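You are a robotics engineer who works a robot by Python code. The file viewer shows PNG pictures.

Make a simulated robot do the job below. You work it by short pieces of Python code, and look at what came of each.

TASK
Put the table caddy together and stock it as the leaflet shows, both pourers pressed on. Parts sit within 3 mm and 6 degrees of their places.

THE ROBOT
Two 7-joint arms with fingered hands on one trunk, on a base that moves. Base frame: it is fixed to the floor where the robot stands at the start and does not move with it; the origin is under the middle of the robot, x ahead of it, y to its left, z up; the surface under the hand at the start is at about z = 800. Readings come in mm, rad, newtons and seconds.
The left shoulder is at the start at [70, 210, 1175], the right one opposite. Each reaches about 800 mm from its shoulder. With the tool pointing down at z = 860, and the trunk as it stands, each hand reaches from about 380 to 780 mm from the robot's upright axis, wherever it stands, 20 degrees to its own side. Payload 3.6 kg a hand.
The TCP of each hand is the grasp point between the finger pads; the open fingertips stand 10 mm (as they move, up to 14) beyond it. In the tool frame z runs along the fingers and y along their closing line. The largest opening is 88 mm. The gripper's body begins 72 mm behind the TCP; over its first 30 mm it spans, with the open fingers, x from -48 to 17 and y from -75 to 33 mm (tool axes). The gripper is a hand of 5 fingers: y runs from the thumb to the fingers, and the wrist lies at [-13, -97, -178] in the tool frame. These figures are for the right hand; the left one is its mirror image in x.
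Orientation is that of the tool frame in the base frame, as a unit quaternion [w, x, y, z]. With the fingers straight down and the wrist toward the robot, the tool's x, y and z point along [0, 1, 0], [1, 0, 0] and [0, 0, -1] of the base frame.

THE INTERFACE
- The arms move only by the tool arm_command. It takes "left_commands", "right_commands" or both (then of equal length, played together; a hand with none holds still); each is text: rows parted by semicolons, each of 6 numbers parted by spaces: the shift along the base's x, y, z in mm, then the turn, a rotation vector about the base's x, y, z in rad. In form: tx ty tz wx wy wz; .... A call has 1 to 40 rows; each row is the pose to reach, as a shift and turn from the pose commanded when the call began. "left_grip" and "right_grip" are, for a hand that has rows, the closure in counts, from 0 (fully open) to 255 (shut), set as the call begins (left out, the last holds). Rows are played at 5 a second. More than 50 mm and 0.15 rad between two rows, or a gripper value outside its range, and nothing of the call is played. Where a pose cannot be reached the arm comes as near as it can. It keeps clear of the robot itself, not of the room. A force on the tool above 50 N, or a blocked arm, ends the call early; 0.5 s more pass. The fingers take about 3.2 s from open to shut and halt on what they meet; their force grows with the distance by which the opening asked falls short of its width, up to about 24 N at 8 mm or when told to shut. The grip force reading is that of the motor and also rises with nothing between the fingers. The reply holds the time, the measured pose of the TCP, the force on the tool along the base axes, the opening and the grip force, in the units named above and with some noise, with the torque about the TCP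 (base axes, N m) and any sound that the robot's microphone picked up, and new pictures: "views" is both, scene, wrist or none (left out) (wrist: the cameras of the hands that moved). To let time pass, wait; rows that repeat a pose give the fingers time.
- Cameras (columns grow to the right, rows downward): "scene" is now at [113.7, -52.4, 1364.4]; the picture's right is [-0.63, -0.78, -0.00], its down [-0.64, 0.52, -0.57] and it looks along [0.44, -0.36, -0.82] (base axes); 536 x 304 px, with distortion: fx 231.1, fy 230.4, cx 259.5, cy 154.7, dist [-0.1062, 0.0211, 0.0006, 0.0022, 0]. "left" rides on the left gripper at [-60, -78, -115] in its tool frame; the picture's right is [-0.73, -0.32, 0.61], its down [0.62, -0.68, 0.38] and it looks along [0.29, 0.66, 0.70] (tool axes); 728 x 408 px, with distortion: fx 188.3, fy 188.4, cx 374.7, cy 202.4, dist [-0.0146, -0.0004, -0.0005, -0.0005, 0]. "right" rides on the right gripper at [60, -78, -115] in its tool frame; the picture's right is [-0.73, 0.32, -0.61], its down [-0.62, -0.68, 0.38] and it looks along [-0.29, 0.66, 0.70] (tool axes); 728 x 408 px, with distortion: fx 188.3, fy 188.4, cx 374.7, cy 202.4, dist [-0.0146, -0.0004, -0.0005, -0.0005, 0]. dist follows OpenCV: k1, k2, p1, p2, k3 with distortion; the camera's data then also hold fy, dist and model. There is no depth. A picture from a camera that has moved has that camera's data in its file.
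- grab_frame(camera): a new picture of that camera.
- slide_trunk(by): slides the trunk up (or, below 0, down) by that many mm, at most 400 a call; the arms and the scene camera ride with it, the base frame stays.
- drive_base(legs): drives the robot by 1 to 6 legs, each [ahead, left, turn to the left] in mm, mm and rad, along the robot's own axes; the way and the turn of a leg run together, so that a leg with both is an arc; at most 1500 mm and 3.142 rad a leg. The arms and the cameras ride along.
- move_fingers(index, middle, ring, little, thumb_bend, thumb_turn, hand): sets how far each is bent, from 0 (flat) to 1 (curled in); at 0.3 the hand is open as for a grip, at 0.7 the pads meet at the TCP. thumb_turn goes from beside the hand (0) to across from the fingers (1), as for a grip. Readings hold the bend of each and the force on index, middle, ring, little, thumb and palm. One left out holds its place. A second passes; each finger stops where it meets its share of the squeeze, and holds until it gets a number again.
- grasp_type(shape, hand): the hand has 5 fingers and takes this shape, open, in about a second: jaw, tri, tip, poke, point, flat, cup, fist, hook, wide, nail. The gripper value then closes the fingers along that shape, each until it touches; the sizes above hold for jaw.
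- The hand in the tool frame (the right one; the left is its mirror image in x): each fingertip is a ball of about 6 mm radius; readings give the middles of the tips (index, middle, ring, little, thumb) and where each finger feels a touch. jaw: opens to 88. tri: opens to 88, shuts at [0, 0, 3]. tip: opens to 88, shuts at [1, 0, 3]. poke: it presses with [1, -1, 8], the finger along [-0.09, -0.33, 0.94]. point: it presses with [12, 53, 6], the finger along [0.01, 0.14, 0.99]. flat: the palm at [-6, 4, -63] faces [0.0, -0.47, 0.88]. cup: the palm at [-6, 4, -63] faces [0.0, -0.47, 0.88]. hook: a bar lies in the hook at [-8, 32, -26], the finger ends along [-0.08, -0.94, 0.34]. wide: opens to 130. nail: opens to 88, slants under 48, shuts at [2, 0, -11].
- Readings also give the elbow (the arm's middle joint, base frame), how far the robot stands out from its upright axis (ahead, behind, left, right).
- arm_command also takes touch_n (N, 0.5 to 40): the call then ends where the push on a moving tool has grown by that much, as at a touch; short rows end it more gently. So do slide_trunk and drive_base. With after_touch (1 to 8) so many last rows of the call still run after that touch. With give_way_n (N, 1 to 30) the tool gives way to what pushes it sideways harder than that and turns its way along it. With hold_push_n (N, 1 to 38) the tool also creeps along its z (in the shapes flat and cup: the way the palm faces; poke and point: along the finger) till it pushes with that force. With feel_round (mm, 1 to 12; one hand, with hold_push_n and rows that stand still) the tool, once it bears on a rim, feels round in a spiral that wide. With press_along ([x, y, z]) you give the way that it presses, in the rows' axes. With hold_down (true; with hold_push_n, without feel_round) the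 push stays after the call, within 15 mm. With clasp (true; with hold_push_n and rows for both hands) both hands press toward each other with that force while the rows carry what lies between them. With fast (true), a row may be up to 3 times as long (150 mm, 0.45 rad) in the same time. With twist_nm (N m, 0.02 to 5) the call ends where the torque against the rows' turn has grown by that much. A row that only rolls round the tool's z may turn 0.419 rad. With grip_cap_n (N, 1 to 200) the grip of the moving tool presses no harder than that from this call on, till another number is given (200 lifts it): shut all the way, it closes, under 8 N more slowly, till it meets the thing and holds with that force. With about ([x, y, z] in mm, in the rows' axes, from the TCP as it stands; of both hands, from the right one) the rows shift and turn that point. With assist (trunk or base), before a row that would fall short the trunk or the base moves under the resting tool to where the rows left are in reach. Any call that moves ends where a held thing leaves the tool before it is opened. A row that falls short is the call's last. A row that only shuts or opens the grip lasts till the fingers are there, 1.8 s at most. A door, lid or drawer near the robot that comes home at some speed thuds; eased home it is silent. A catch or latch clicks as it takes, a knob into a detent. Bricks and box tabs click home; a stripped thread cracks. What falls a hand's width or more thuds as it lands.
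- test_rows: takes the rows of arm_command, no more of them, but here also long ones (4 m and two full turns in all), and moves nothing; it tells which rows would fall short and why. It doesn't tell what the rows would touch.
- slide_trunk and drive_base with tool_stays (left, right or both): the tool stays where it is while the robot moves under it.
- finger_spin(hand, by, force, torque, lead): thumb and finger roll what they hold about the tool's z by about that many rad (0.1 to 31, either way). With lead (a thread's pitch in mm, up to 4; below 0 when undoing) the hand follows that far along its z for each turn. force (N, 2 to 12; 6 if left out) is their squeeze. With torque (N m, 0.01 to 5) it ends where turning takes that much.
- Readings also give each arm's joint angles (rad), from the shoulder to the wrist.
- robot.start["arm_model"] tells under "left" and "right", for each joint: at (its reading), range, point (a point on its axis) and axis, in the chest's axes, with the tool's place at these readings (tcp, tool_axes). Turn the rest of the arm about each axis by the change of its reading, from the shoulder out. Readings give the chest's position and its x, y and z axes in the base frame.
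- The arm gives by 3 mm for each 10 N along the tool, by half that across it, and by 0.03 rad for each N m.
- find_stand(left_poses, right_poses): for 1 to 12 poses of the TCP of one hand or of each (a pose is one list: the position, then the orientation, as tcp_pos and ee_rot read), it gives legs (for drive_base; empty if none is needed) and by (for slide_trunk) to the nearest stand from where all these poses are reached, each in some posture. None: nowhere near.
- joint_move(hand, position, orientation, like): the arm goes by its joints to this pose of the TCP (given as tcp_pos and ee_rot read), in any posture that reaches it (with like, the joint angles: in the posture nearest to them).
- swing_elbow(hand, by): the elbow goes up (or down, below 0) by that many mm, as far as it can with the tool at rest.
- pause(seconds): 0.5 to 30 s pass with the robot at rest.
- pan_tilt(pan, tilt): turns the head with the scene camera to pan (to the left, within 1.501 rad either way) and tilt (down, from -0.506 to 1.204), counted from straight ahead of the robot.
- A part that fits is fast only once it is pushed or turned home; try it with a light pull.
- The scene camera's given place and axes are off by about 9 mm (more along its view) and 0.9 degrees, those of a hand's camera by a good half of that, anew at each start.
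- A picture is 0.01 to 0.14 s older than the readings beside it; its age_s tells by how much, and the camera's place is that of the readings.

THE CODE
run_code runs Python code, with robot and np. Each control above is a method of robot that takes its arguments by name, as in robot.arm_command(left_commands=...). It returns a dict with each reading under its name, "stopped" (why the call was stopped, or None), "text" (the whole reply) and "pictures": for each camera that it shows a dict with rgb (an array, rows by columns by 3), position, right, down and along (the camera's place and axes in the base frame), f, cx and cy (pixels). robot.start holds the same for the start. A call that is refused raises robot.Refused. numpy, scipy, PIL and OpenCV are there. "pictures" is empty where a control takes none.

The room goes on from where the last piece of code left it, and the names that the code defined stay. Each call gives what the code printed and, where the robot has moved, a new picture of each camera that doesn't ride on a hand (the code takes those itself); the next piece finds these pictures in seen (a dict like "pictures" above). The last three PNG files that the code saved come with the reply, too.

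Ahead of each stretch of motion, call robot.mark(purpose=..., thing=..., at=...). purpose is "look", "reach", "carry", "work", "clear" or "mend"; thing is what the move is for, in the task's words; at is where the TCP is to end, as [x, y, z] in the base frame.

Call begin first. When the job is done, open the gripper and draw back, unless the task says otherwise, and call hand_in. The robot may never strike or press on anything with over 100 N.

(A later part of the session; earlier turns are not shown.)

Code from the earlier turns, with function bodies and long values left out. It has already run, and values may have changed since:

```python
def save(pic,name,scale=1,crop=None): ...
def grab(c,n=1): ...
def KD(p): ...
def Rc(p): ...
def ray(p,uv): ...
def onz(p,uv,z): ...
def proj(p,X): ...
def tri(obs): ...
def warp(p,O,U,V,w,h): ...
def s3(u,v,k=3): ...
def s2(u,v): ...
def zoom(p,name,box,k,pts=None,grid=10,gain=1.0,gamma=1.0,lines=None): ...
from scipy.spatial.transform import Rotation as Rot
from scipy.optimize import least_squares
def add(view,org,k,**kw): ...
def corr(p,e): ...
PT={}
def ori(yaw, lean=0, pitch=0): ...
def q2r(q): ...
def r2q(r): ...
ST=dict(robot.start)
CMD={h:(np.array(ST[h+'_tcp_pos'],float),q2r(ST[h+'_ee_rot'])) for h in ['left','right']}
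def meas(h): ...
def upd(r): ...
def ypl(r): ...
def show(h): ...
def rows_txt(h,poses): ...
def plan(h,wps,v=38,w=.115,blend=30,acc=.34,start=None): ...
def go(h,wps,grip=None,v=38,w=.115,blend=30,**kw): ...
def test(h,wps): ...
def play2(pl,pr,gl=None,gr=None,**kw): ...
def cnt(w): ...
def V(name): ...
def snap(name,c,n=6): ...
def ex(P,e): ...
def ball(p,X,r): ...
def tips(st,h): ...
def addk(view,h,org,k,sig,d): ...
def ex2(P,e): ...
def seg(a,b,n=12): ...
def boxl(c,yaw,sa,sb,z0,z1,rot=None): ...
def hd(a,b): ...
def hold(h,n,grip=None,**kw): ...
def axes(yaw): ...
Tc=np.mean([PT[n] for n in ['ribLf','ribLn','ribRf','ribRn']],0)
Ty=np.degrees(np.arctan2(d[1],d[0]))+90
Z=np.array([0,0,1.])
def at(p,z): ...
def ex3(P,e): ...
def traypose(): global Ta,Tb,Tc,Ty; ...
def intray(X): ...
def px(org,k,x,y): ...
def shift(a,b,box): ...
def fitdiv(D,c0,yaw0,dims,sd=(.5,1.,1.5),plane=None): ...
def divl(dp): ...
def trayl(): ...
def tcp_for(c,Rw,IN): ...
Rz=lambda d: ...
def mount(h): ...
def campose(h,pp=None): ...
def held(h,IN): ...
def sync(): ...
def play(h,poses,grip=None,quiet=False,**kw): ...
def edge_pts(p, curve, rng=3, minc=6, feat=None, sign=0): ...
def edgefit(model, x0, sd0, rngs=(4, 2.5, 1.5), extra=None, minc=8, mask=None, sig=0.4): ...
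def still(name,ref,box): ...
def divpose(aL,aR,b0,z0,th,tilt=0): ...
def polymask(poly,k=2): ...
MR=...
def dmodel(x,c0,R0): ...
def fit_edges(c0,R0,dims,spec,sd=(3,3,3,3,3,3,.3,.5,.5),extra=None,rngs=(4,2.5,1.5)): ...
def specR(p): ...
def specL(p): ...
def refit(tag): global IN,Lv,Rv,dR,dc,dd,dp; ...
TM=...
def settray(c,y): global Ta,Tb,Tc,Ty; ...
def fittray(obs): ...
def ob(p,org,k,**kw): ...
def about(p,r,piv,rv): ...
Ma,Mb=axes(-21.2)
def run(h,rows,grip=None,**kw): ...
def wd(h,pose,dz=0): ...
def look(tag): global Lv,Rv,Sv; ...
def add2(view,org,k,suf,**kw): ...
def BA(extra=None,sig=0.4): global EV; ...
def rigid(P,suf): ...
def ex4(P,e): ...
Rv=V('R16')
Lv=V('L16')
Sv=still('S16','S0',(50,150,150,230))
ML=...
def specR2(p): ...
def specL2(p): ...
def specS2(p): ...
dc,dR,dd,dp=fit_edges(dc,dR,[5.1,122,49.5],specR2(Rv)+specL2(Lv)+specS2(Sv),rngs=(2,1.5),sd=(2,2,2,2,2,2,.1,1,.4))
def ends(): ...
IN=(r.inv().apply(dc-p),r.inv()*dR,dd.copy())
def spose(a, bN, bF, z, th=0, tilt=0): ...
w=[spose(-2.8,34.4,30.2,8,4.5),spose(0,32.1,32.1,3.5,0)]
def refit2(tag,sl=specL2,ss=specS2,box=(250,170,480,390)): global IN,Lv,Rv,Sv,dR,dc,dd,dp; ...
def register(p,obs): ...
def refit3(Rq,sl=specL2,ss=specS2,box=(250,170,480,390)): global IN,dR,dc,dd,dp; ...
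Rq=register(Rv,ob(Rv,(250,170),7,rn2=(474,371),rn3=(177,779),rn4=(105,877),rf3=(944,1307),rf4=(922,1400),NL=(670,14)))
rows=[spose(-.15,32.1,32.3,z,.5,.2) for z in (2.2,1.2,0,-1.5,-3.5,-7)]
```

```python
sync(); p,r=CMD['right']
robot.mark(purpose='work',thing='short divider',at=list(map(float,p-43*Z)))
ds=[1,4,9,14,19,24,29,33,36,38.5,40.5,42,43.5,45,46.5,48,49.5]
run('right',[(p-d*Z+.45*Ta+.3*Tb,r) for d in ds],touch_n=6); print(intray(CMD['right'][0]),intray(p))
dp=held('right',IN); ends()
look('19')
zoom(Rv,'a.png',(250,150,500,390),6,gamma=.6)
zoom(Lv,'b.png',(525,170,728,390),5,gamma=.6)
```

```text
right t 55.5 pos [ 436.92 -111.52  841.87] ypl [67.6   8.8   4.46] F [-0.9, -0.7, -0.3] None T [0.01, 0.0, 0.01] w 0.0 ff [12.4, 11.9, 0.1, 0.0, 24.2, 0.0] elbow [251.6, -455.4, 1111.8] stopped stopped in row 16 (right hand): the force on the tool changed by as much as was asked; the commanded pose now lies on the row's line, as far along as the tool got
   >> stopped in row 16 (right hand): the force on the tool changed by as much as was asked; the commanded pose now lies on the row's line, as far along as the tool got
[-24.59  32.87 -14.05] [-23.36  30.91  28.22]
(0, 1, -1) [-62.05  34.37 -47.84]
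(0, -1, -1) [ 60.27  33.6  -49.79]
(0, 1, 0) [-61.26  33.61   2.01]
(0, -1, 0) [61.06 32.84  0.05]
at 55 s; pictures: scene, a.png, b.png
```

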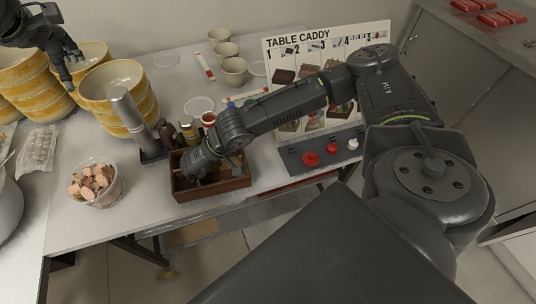

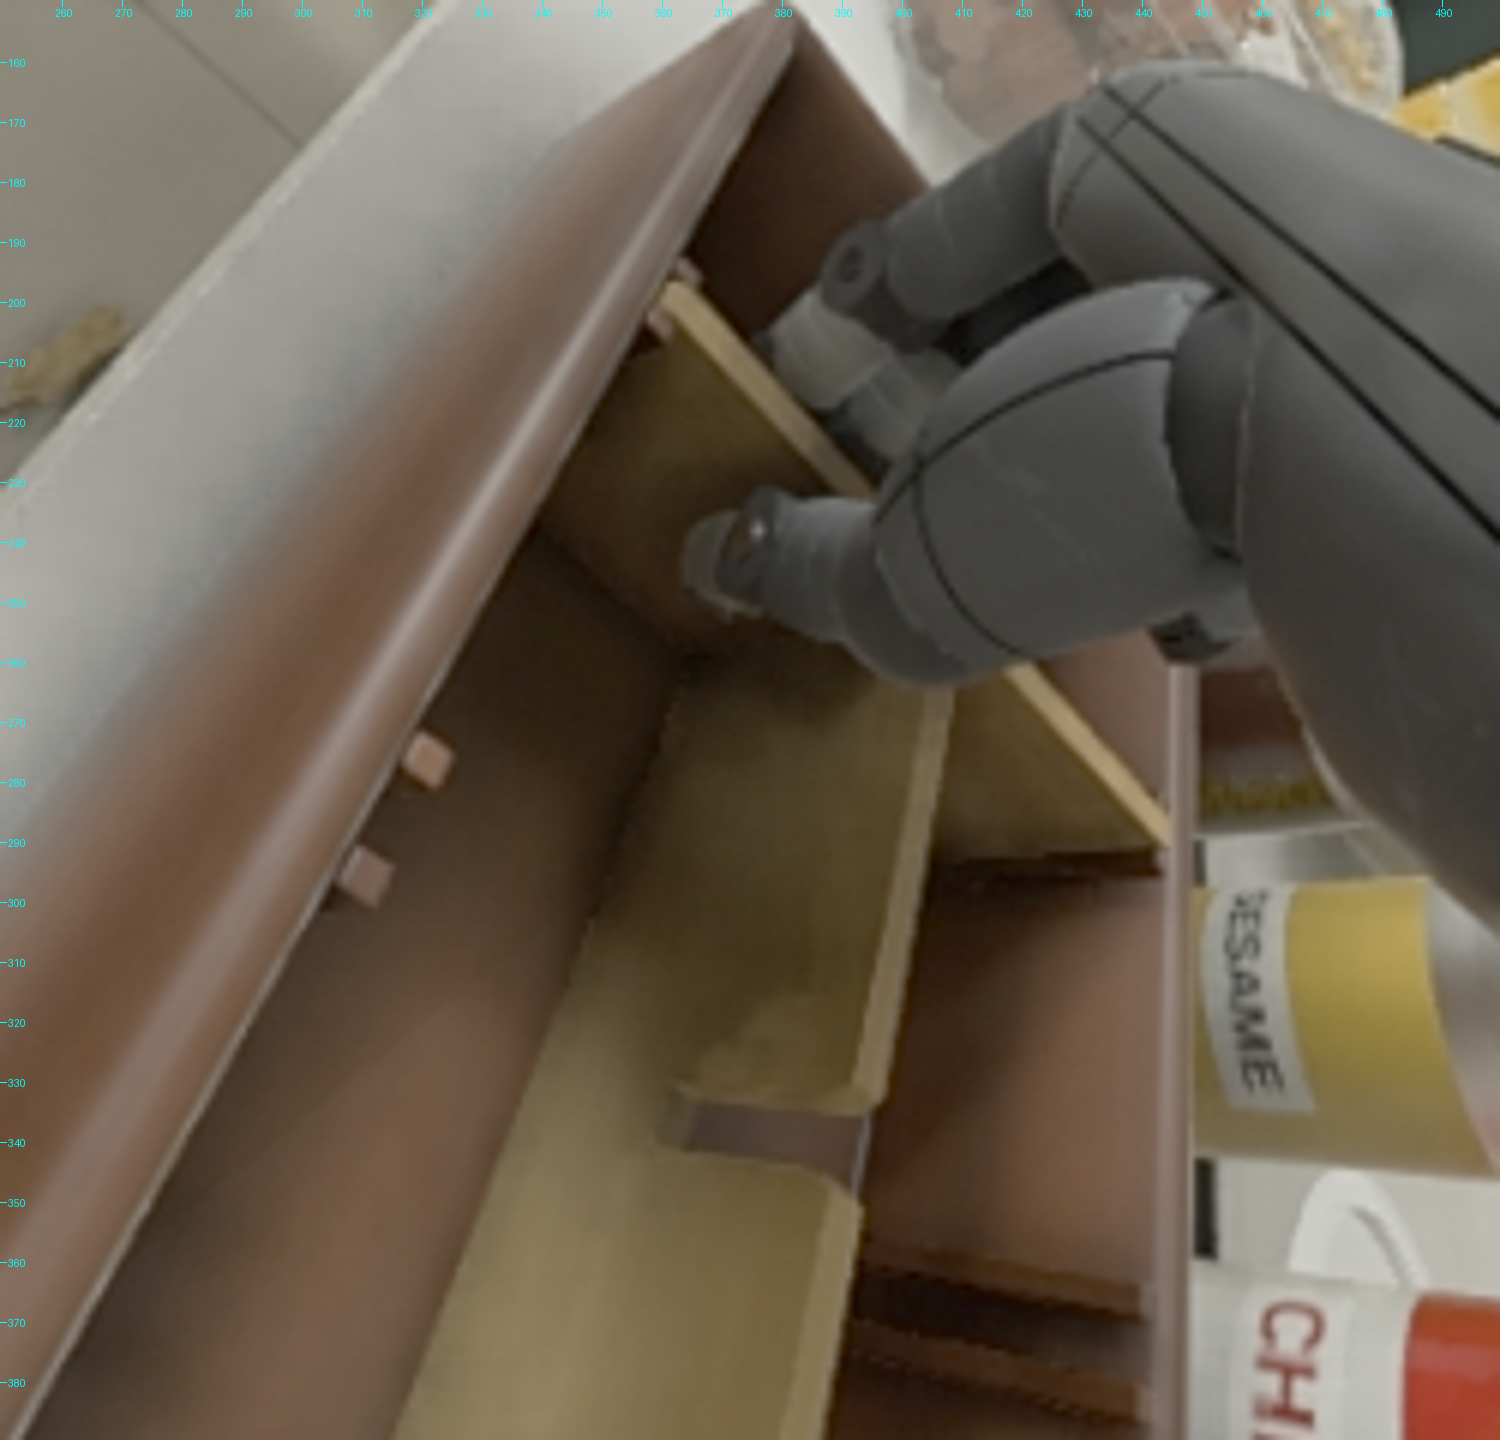

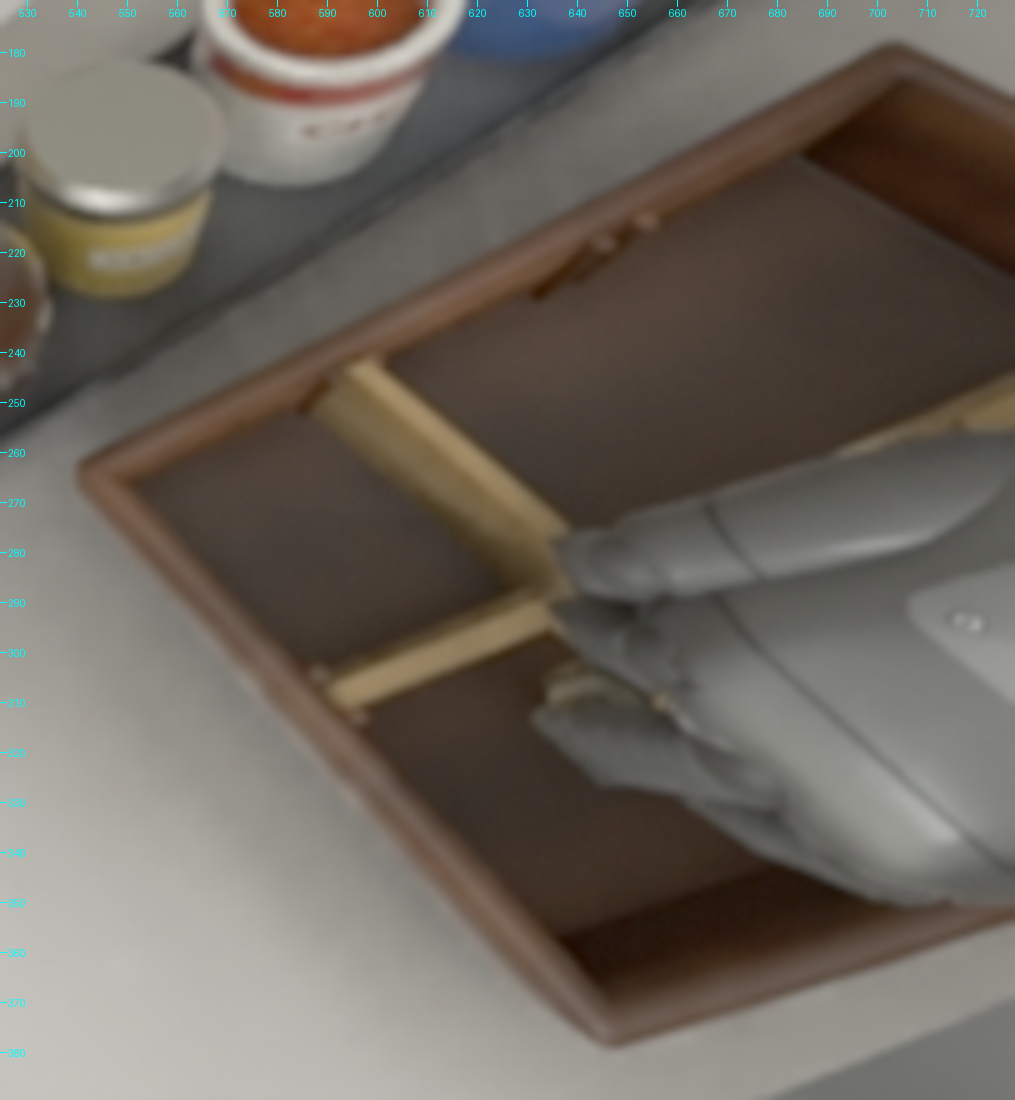

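```python
Bc=(PT['Bl']+PT['Br'])/2
sync(); p,r=CMD['right']
g=at(Bc+1*Ma+22*Mb,840.5); og=ori(-21.2,0,4)
rows=[(p,r),(p+1*Z,r)]+plan('right',[(at(p,892),ori(62,5,4)),([318,-440,892],ori(12,0,4)),(at(g,888),og),(g,og)],start=(p+Z,r),blend=22,acc=.2)
print(len(rows),[np.round([(q[0]-Bc)@Ma,(q[0]-Bc)@Mb,q[0][2]]).tolist() for q in rows[-7:]])
robot.mark(purpose='reach',thing='short divider',at=list(map(float,g)))
run('right',rows,grip=cnt(22))
snap('R20','right'); Rv=V('R20'); Rv['mask']=MR
ls=boxl(Bc,-21.2,5,122.4,806.4,856)
zoom(Rv,'a.png',(230,130,530,380),5,gamma=.7,lines=[proj(Rv,l) for l in ls])
save(Rv,'r.png',2)
snap('L20','left'); snap('S20','scene'); Lv=still('L20','L16',(420,190,530,290))
zoom(Lv,'b.png',(525,170,728,390),6,gamma=.6,lines=[proj(Lv,l) for l in trayl()])
```

```text
23 [[19.0, 125.0, 890.0], [12.0, 89.0, 889.0], [6.0, 53.0, 889.0], [1.0, 25.0, 884.0], [1.0, 22.0, 863.0], [1.0, 22.0, 848.0], [1.0, 22.0, 840.0]]
right t 61.6 pos [ 219.33 -604.98  837.96] ypl [-21.22   0.22   3.75] F [0.0, -0.5, -0.2] None T [0.0, -0.01, 0.0] w 21.1 ff [0.1, 0.0, 0.0, 0.0, 0.0, 0.1] elbow [-80.1, -479.0, 1207.9] stopped None
at 62 s; pictures: scene, a.png, r.png, b.png
```

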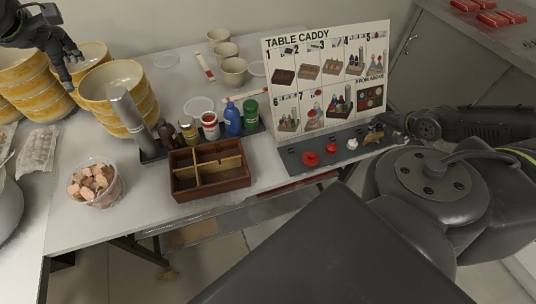

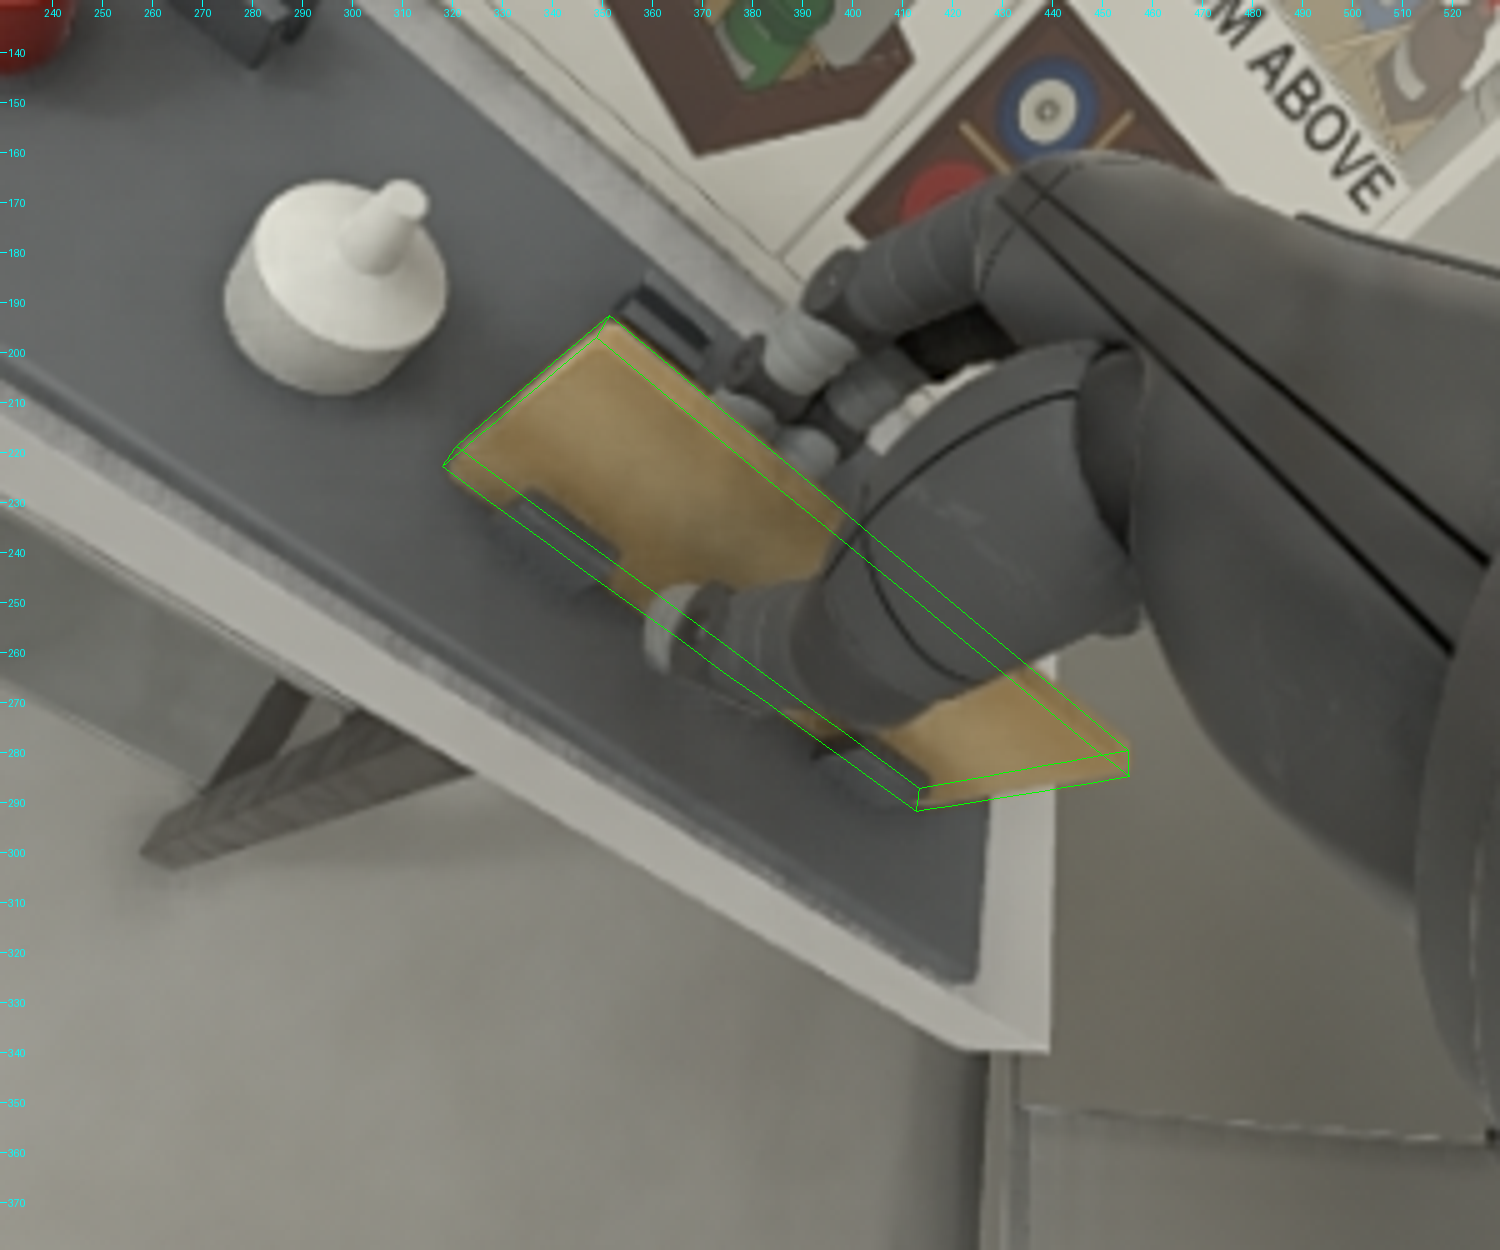

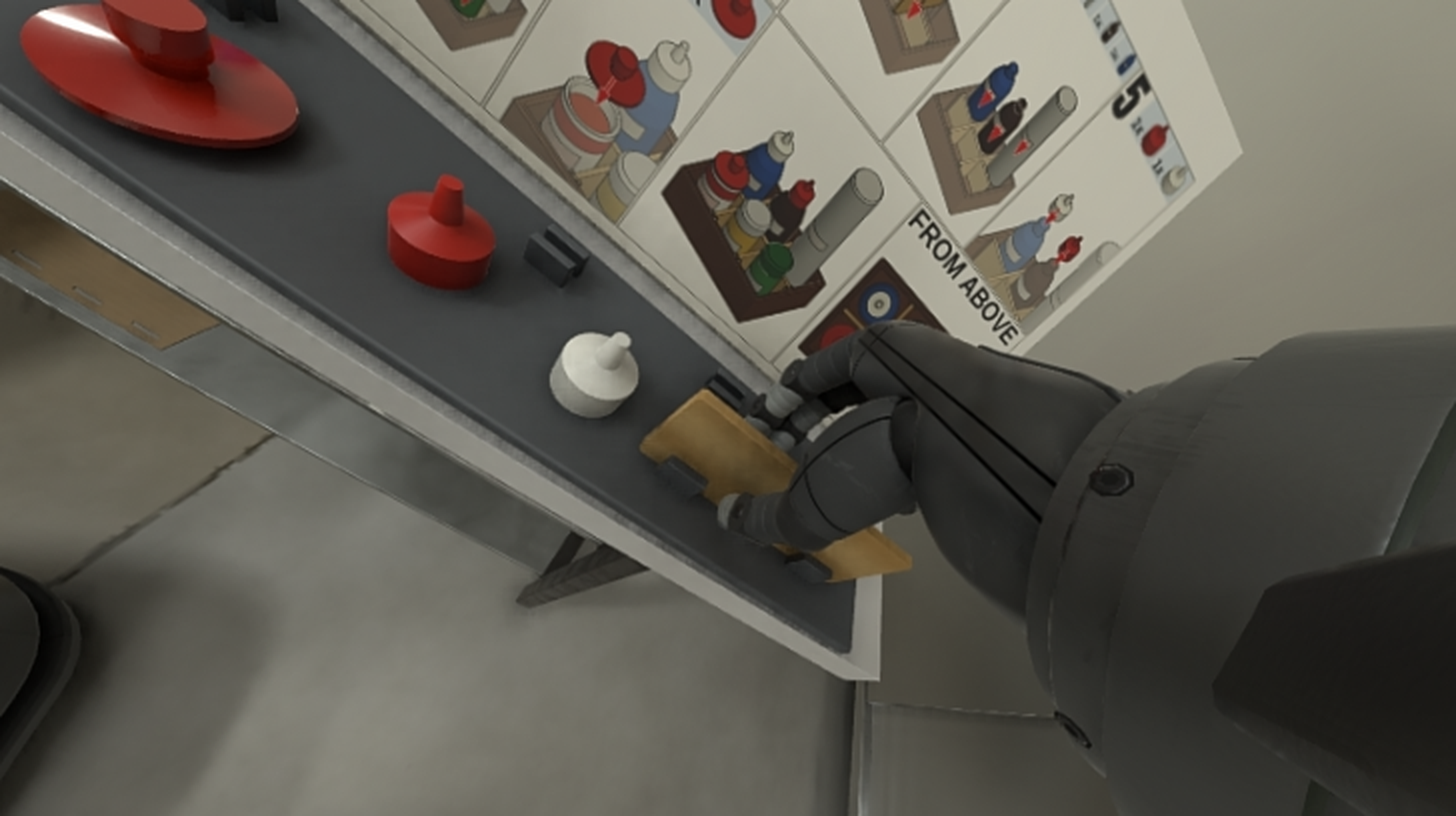

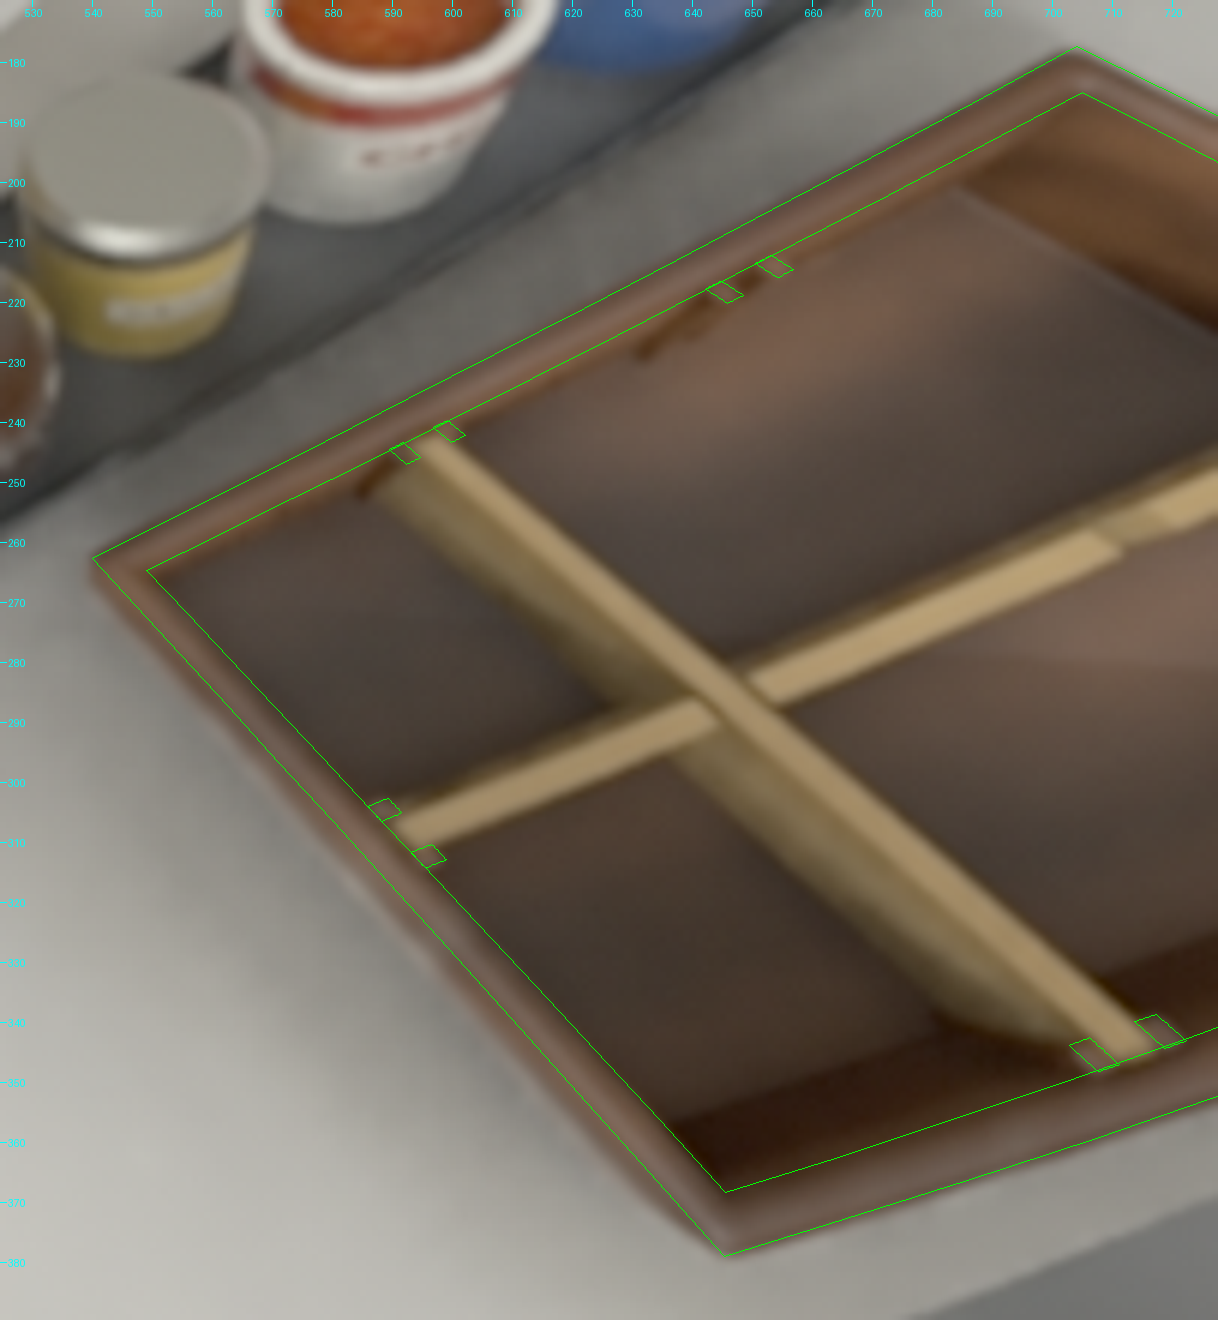

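```python
hold('right',1,255); print(ST['right_fingertips'],ST['right_touch'])
assert ST['right_finger forces'][4]>15
p,r=CMD['right']
o2=ori(Ty+90,2,4.2)
tg=at(Tc-32.1*Tb,900)-o2.apply([-21,-1,0])
rows=plan('right',[(at(p,905),r),([312,-450,910],ori(22,0,4)),(at(tg,910)-20*Tb,o2),(tg,o2)],blend=14,acc=.2)
robot.mark(purpose='carry',thing='short divider',at=list(map(float,at(tg,839))))
run('right',rows); print(ST['right_fingertips'],ST['right_touch'])
IN=(np.array([-21,-1,-18.]),r.inv()*Rz(-21.2),np.array([5.1,122.4,49.7]))
snap('R21','right'); snap('L21','left'); snap('S21','scene')
Lv=still('L21','L16',(420,190,530,290)); Rv=V('R21'); Rv['mask']=MR; Sv=still('S21','S0',(50,150,150,230))
ls=divl(held('right',IN))+trayl()
zoom(Rv,'a.png',(250,150,480,350),7,gamma=.55)
zoom(Lv,'b.png',(590,170,728,370),7,gamma=.6,lines=[proj(Lv,l) for l in ls])
zoom(Sv,'c.png',(155,115,265,210),12,gamma=.6,lines=[proj(Sv,l) for l in ls])
```

```text
right t 63.5 pos [ 219.41 -605.03  837.89] ypl [-21.22   0.25   3.74] F [0.1, 0.3, 0.8] [-0.04, 0.12, 0.25] T [-0.02, -0.02, 0.02] w 0.1 ff [11.7, 11.8, 0.1, 0.0, 23.5, 0.0] elbow [-81.6, -478.1, 1205.4] stopped None
[[7.8, 5.1, 3.6], [-7.6, 5.0, 3.0], [-20.0, -5.8, -51.0], [-29.2, -6.7, -55.7], [0.4, -6.3, 2.2]] [[8.5, 2.1, 2.9], [-7.5, 2.1, 3.3], None, None, [-0.5, -3.6, 2.2]]
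right t 68.5 pos [ 416.68 -172.4   899.88] ypl [66.48  1.82  4.46] F [-0.9, -0.4, 0.3] None T [0.0, -0.03, 0.0] w 0.1 ff [11.5, 11.6, 0.0, 0.1, 23.2, 0.1] elbow [189.4, -492.4, 1143.2] stopped None
[[7.8, 5.1, 3.6], [-7.6, 5.0, 3.0], [-20.8, -4.9, -55.1], [-31.3, -5.0, -58.5], [0.4, -6.3, 2.2]] [[8.5, 2.1, 2.4], [-8.2, 2.0, 4.3], None, None, [0.1, -2.8, 3.0]]
at 68 s; pictures: scene, a.png, b.png, c.png
```

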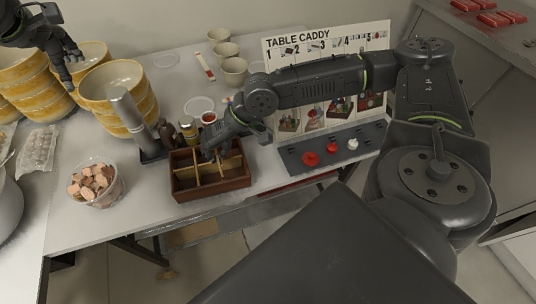

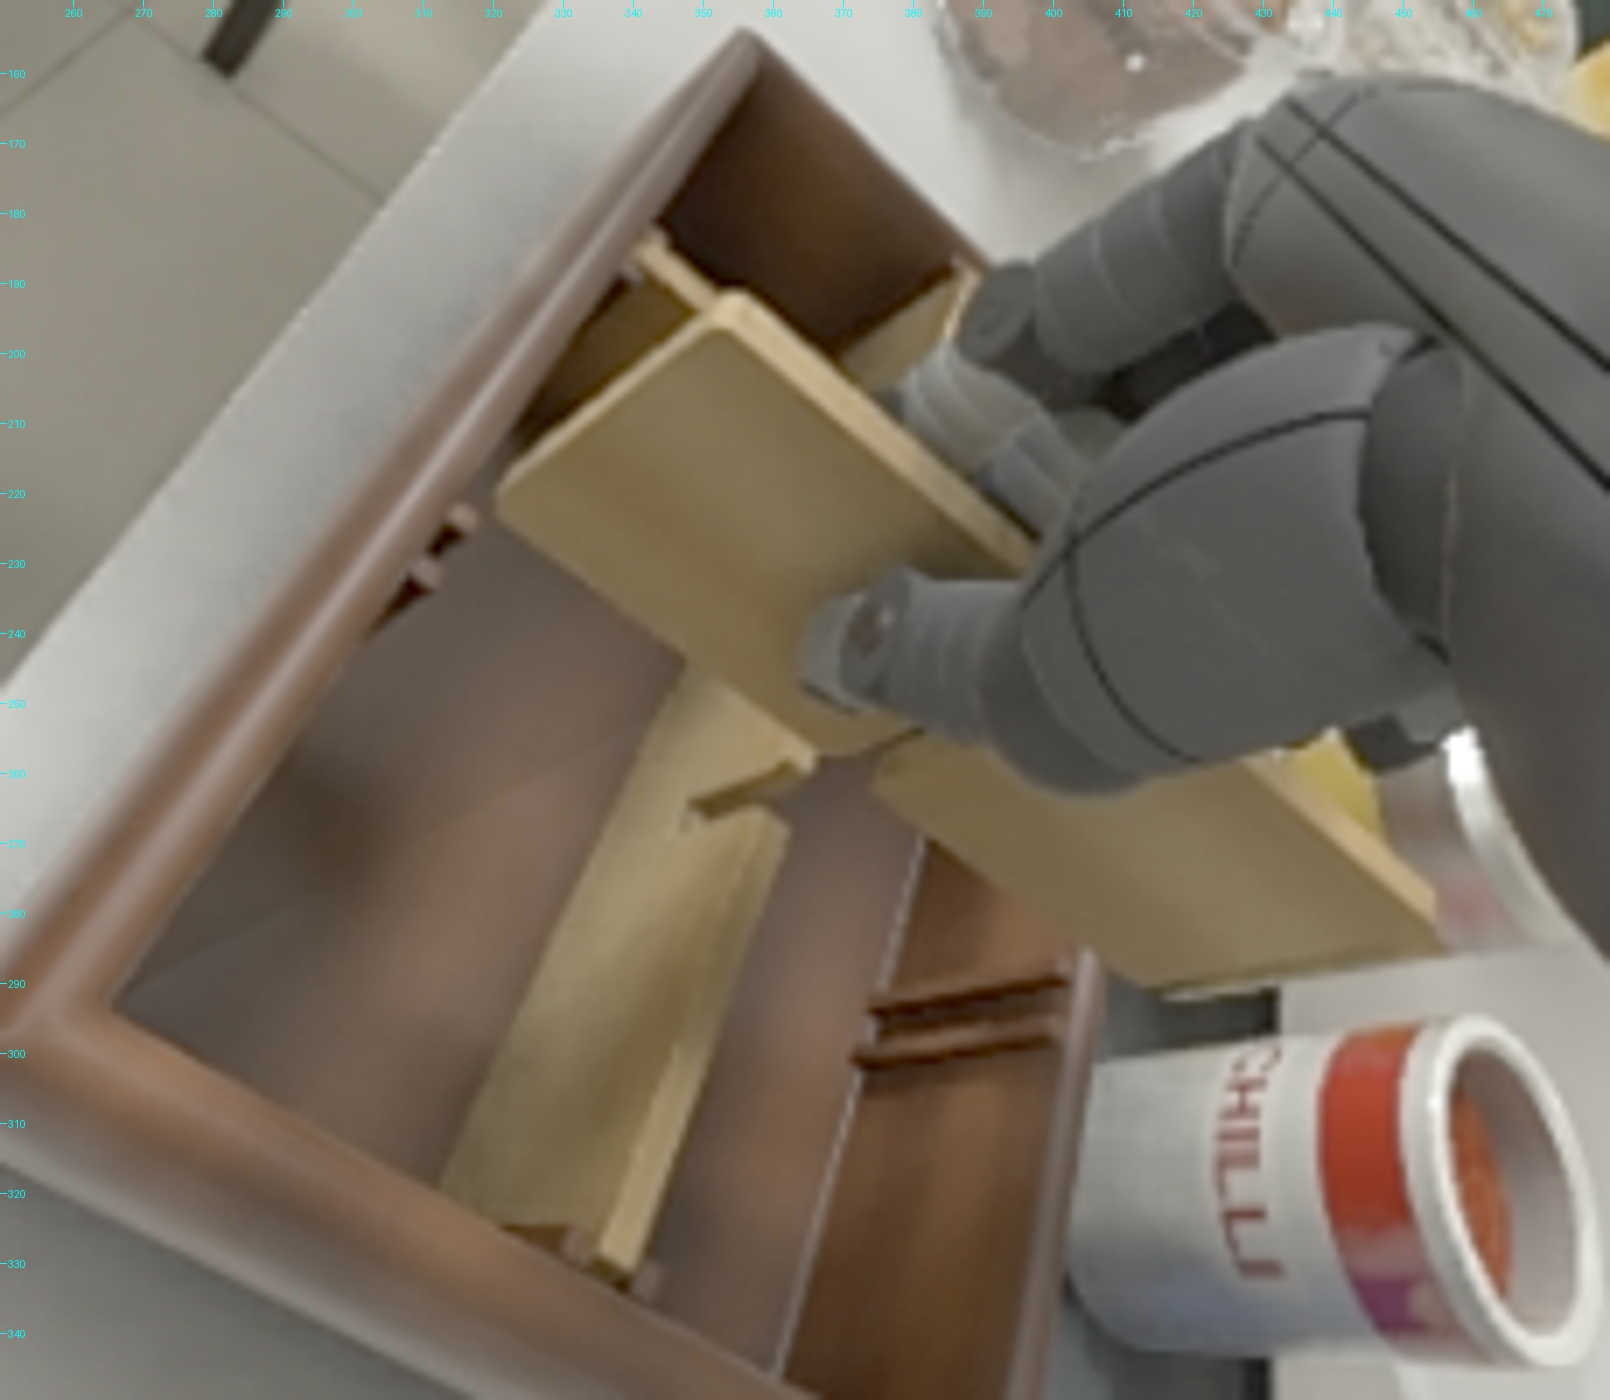

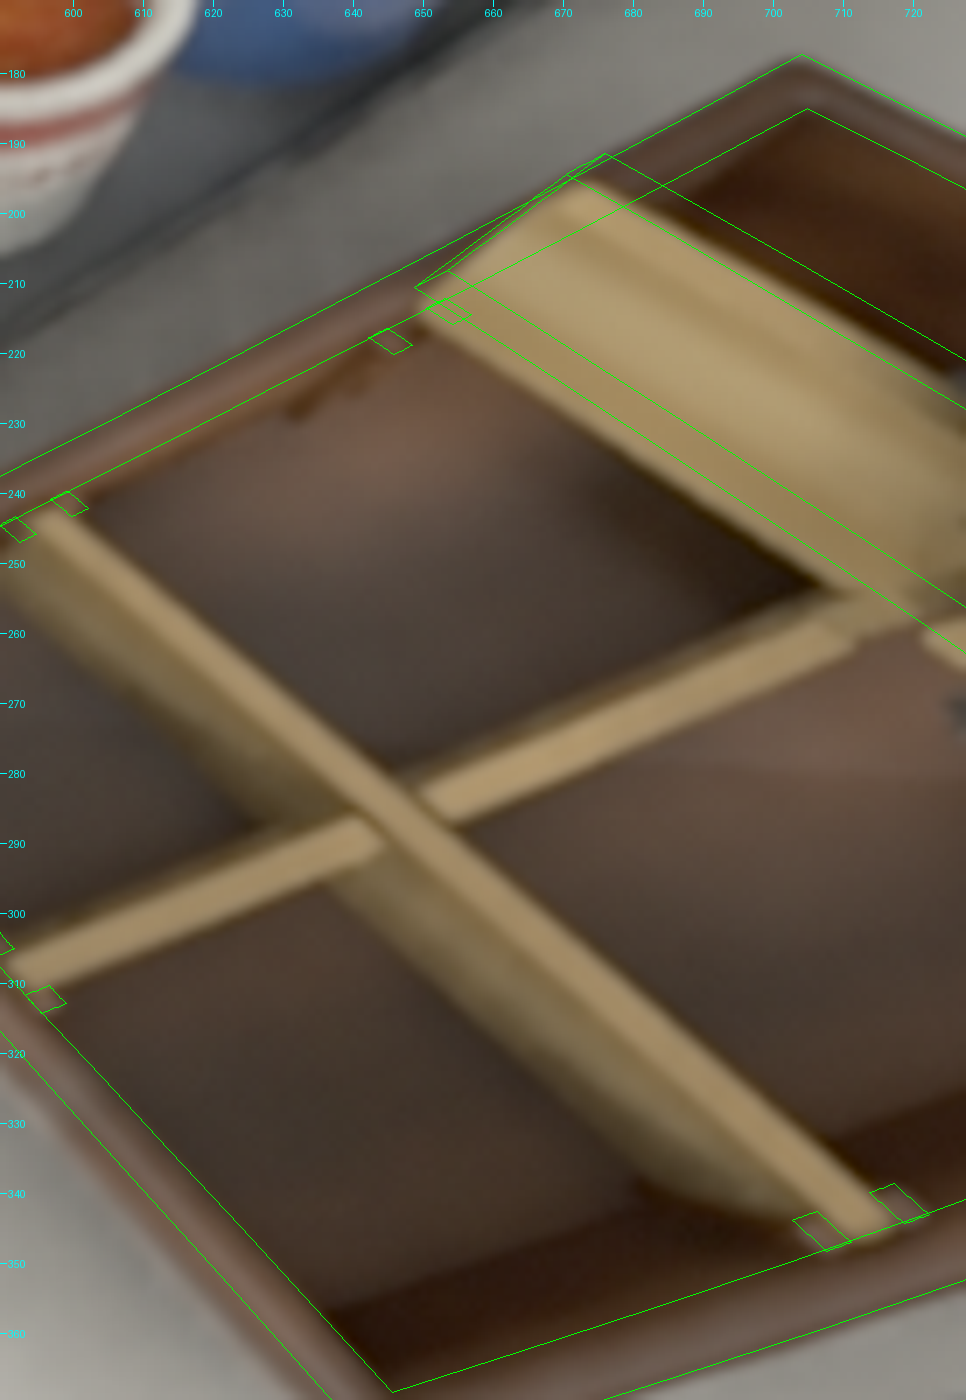

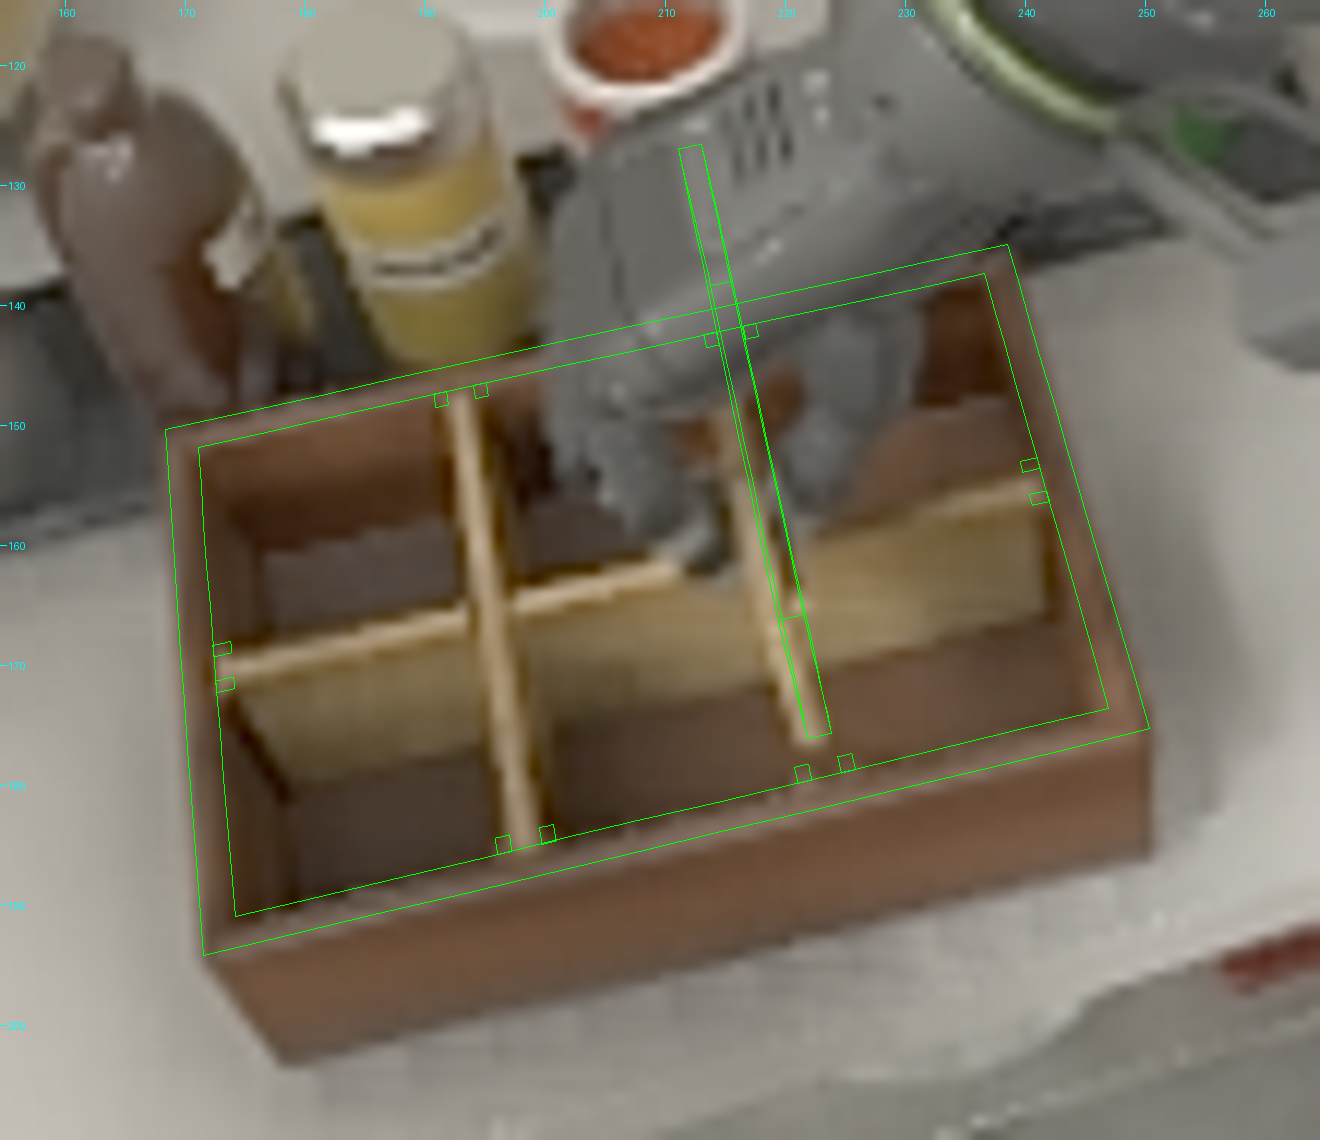

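```python
Rq=register(Rv,ob(Rv,(250,150),7,rn1=(655,240),rn2=(630,266),rn3=(461,520),rn4=(425,574),rf3=(1068,968),rf4=(1060,1024),ribRn=(578,1247),ribRf=(646,1281),NL=(746,24)))
def reg_div(p,which=(32.15,),long=(.0,85),sd=(1,1)):
    def model(x):
        q=dict(p); q['cx']=p['cx']+x[0]; q['cy']=p['cy']+x[1]; o=[]
        for b in which:
            for s in (-2.55,2.55): o.append((q,seg(Tc+(b+s)*Tb+52*Ta,Tc+(b+s)*Tb-52*Ta,24)))
        for s in (-2.55,2.55): o.append((q,seg(Tc+s*Ta+long[0]*Tb,Tc+s*Ta+long[1]*Tb,20)))
        return o
    x,s,res=edgefit(model,np.zeros(2),np.array(sd),rngs=(1.2,1.),minc=3); print('shift',x,res); return model(x)[0][0]
Lv=reg_div(Lv); Sv=reg_div(Sv)
def specL3(p): return [(p,(1,-.2,-1),(1,-1,-1),20),(p,(-1,-1,0),(-1,-.35,0),14),(p,(1,-1,0),(1,-1,-1),8)]
def specS3(p): return [(p,(1,1,-.4),(1,1,-1),4),(p,(-1,1,-.4),(-1,1,-1),4),(p,(1,.8,0),(1,.1,0),5),(p,(-1,.8,0),(-1,.1,0),5)]
D=[(Rq,(-1,1,-1),px((250,150),7,489,513),.7),(Rq,(-1,1,0),px((250,150),7,717,322),1),(Rq,(1,1,0),px((250,150),7,735,282),.7),
(Rq,(-1,-1,-1),px((250,150),7,1156,1000),1),(Rq,(-1,-1,0),px((250,150),7,1440,948),.7),(Rq,(1,-1,0),px((250,150),7,1442,905),1),
(Lv,(1,-1,-1),px((590,170),7,408,313),.7),(Lv,(-1,-1,0),px((590,170),7,587,175),.8),
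(Sv,(0,1,-1),px((155,115),12,812,747),.5)]
p,r=campose('right')
dc,dR,dd,dp=fitdiv(D,at(Tc-32*Tb,917),Ty+90,np.array([5.1,122.4,49.7]),sd=(.1,.3,.3),plane=p+r.apply([0,-.5,3]))
refit3(Rq,specL3,specS3,box=(250,150,480,350))
ls=divl(dp)+trayl()
zoom(Lv,'b.png',(630,180,728,280),10,gamma=.6,lines=[proj(Lv,l) for l in ls])
zoom(Sv,'c.png',(185,135,255,195),14,gamma=.6,lines=[proj(Sv,l) for l in ls])
```

```text
cam shift [-0.45  1.57  0.06] [-0.4 -1.5  0.5 -0.4  0.6  1.7 -0.7 -1.8  0.4  2.6  0.6 -0.7  0.1 -0.6
  0.7  0.4 -0.6  2.   0.5 -1.1 -1.  -0.1 -0.  -1. ]
shift [0.32 0.13] [(24, 0.1), (24, -0.03), (19, 0.07), (19, -0.06)]
shift [-0.12  0.37] [(24, 0.02), (24, -0.04), (20, 0.1), (19, -0.03)]
res [-0.9 -0.8  0.3  0.4  0.4  2.2 -2.  -0.7  1.  -1.   0.2  0.1  1.3 -1.1
  0.2 -0.  -0.5 -0.1  0.3  0.7 -0.1 -1.6]
x [ 434.69 -179.17  919.79   -0.15    0.37    0.28    5.13  122.6    49.66] sd [0.32 0.41 0.5  0.37 0.7  0.38 0.1  0.26 0.28]
x [  0.46   0.53   0.28   0.18   0.08   0.39   5.14 122.6   49.93] sd [0.21 0.21 0.24 0.29 0.25 0.22 0.09 0.26 0.23] [(15, -0.08), (16, -0.17), (12, 0.17), (14, -0.13), (14, -0.17), (20, 0.07), (14, 0.06), (8, -0.67), (4, 0.03), (4, 0.28), (5, 0.06), (5, -0.19)]
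(0, 1, -1) [-61.53 -30.71  14.26]
(0, -1, -1) [ 61.06 -29.28  14.19]
(0, 1, 0) [-61.5  -30.32  64.19]
(0, -1, 0) [ 61.09 -28.89  64.12]
at 68 s; pictures: a.png, b.png, c.png
```

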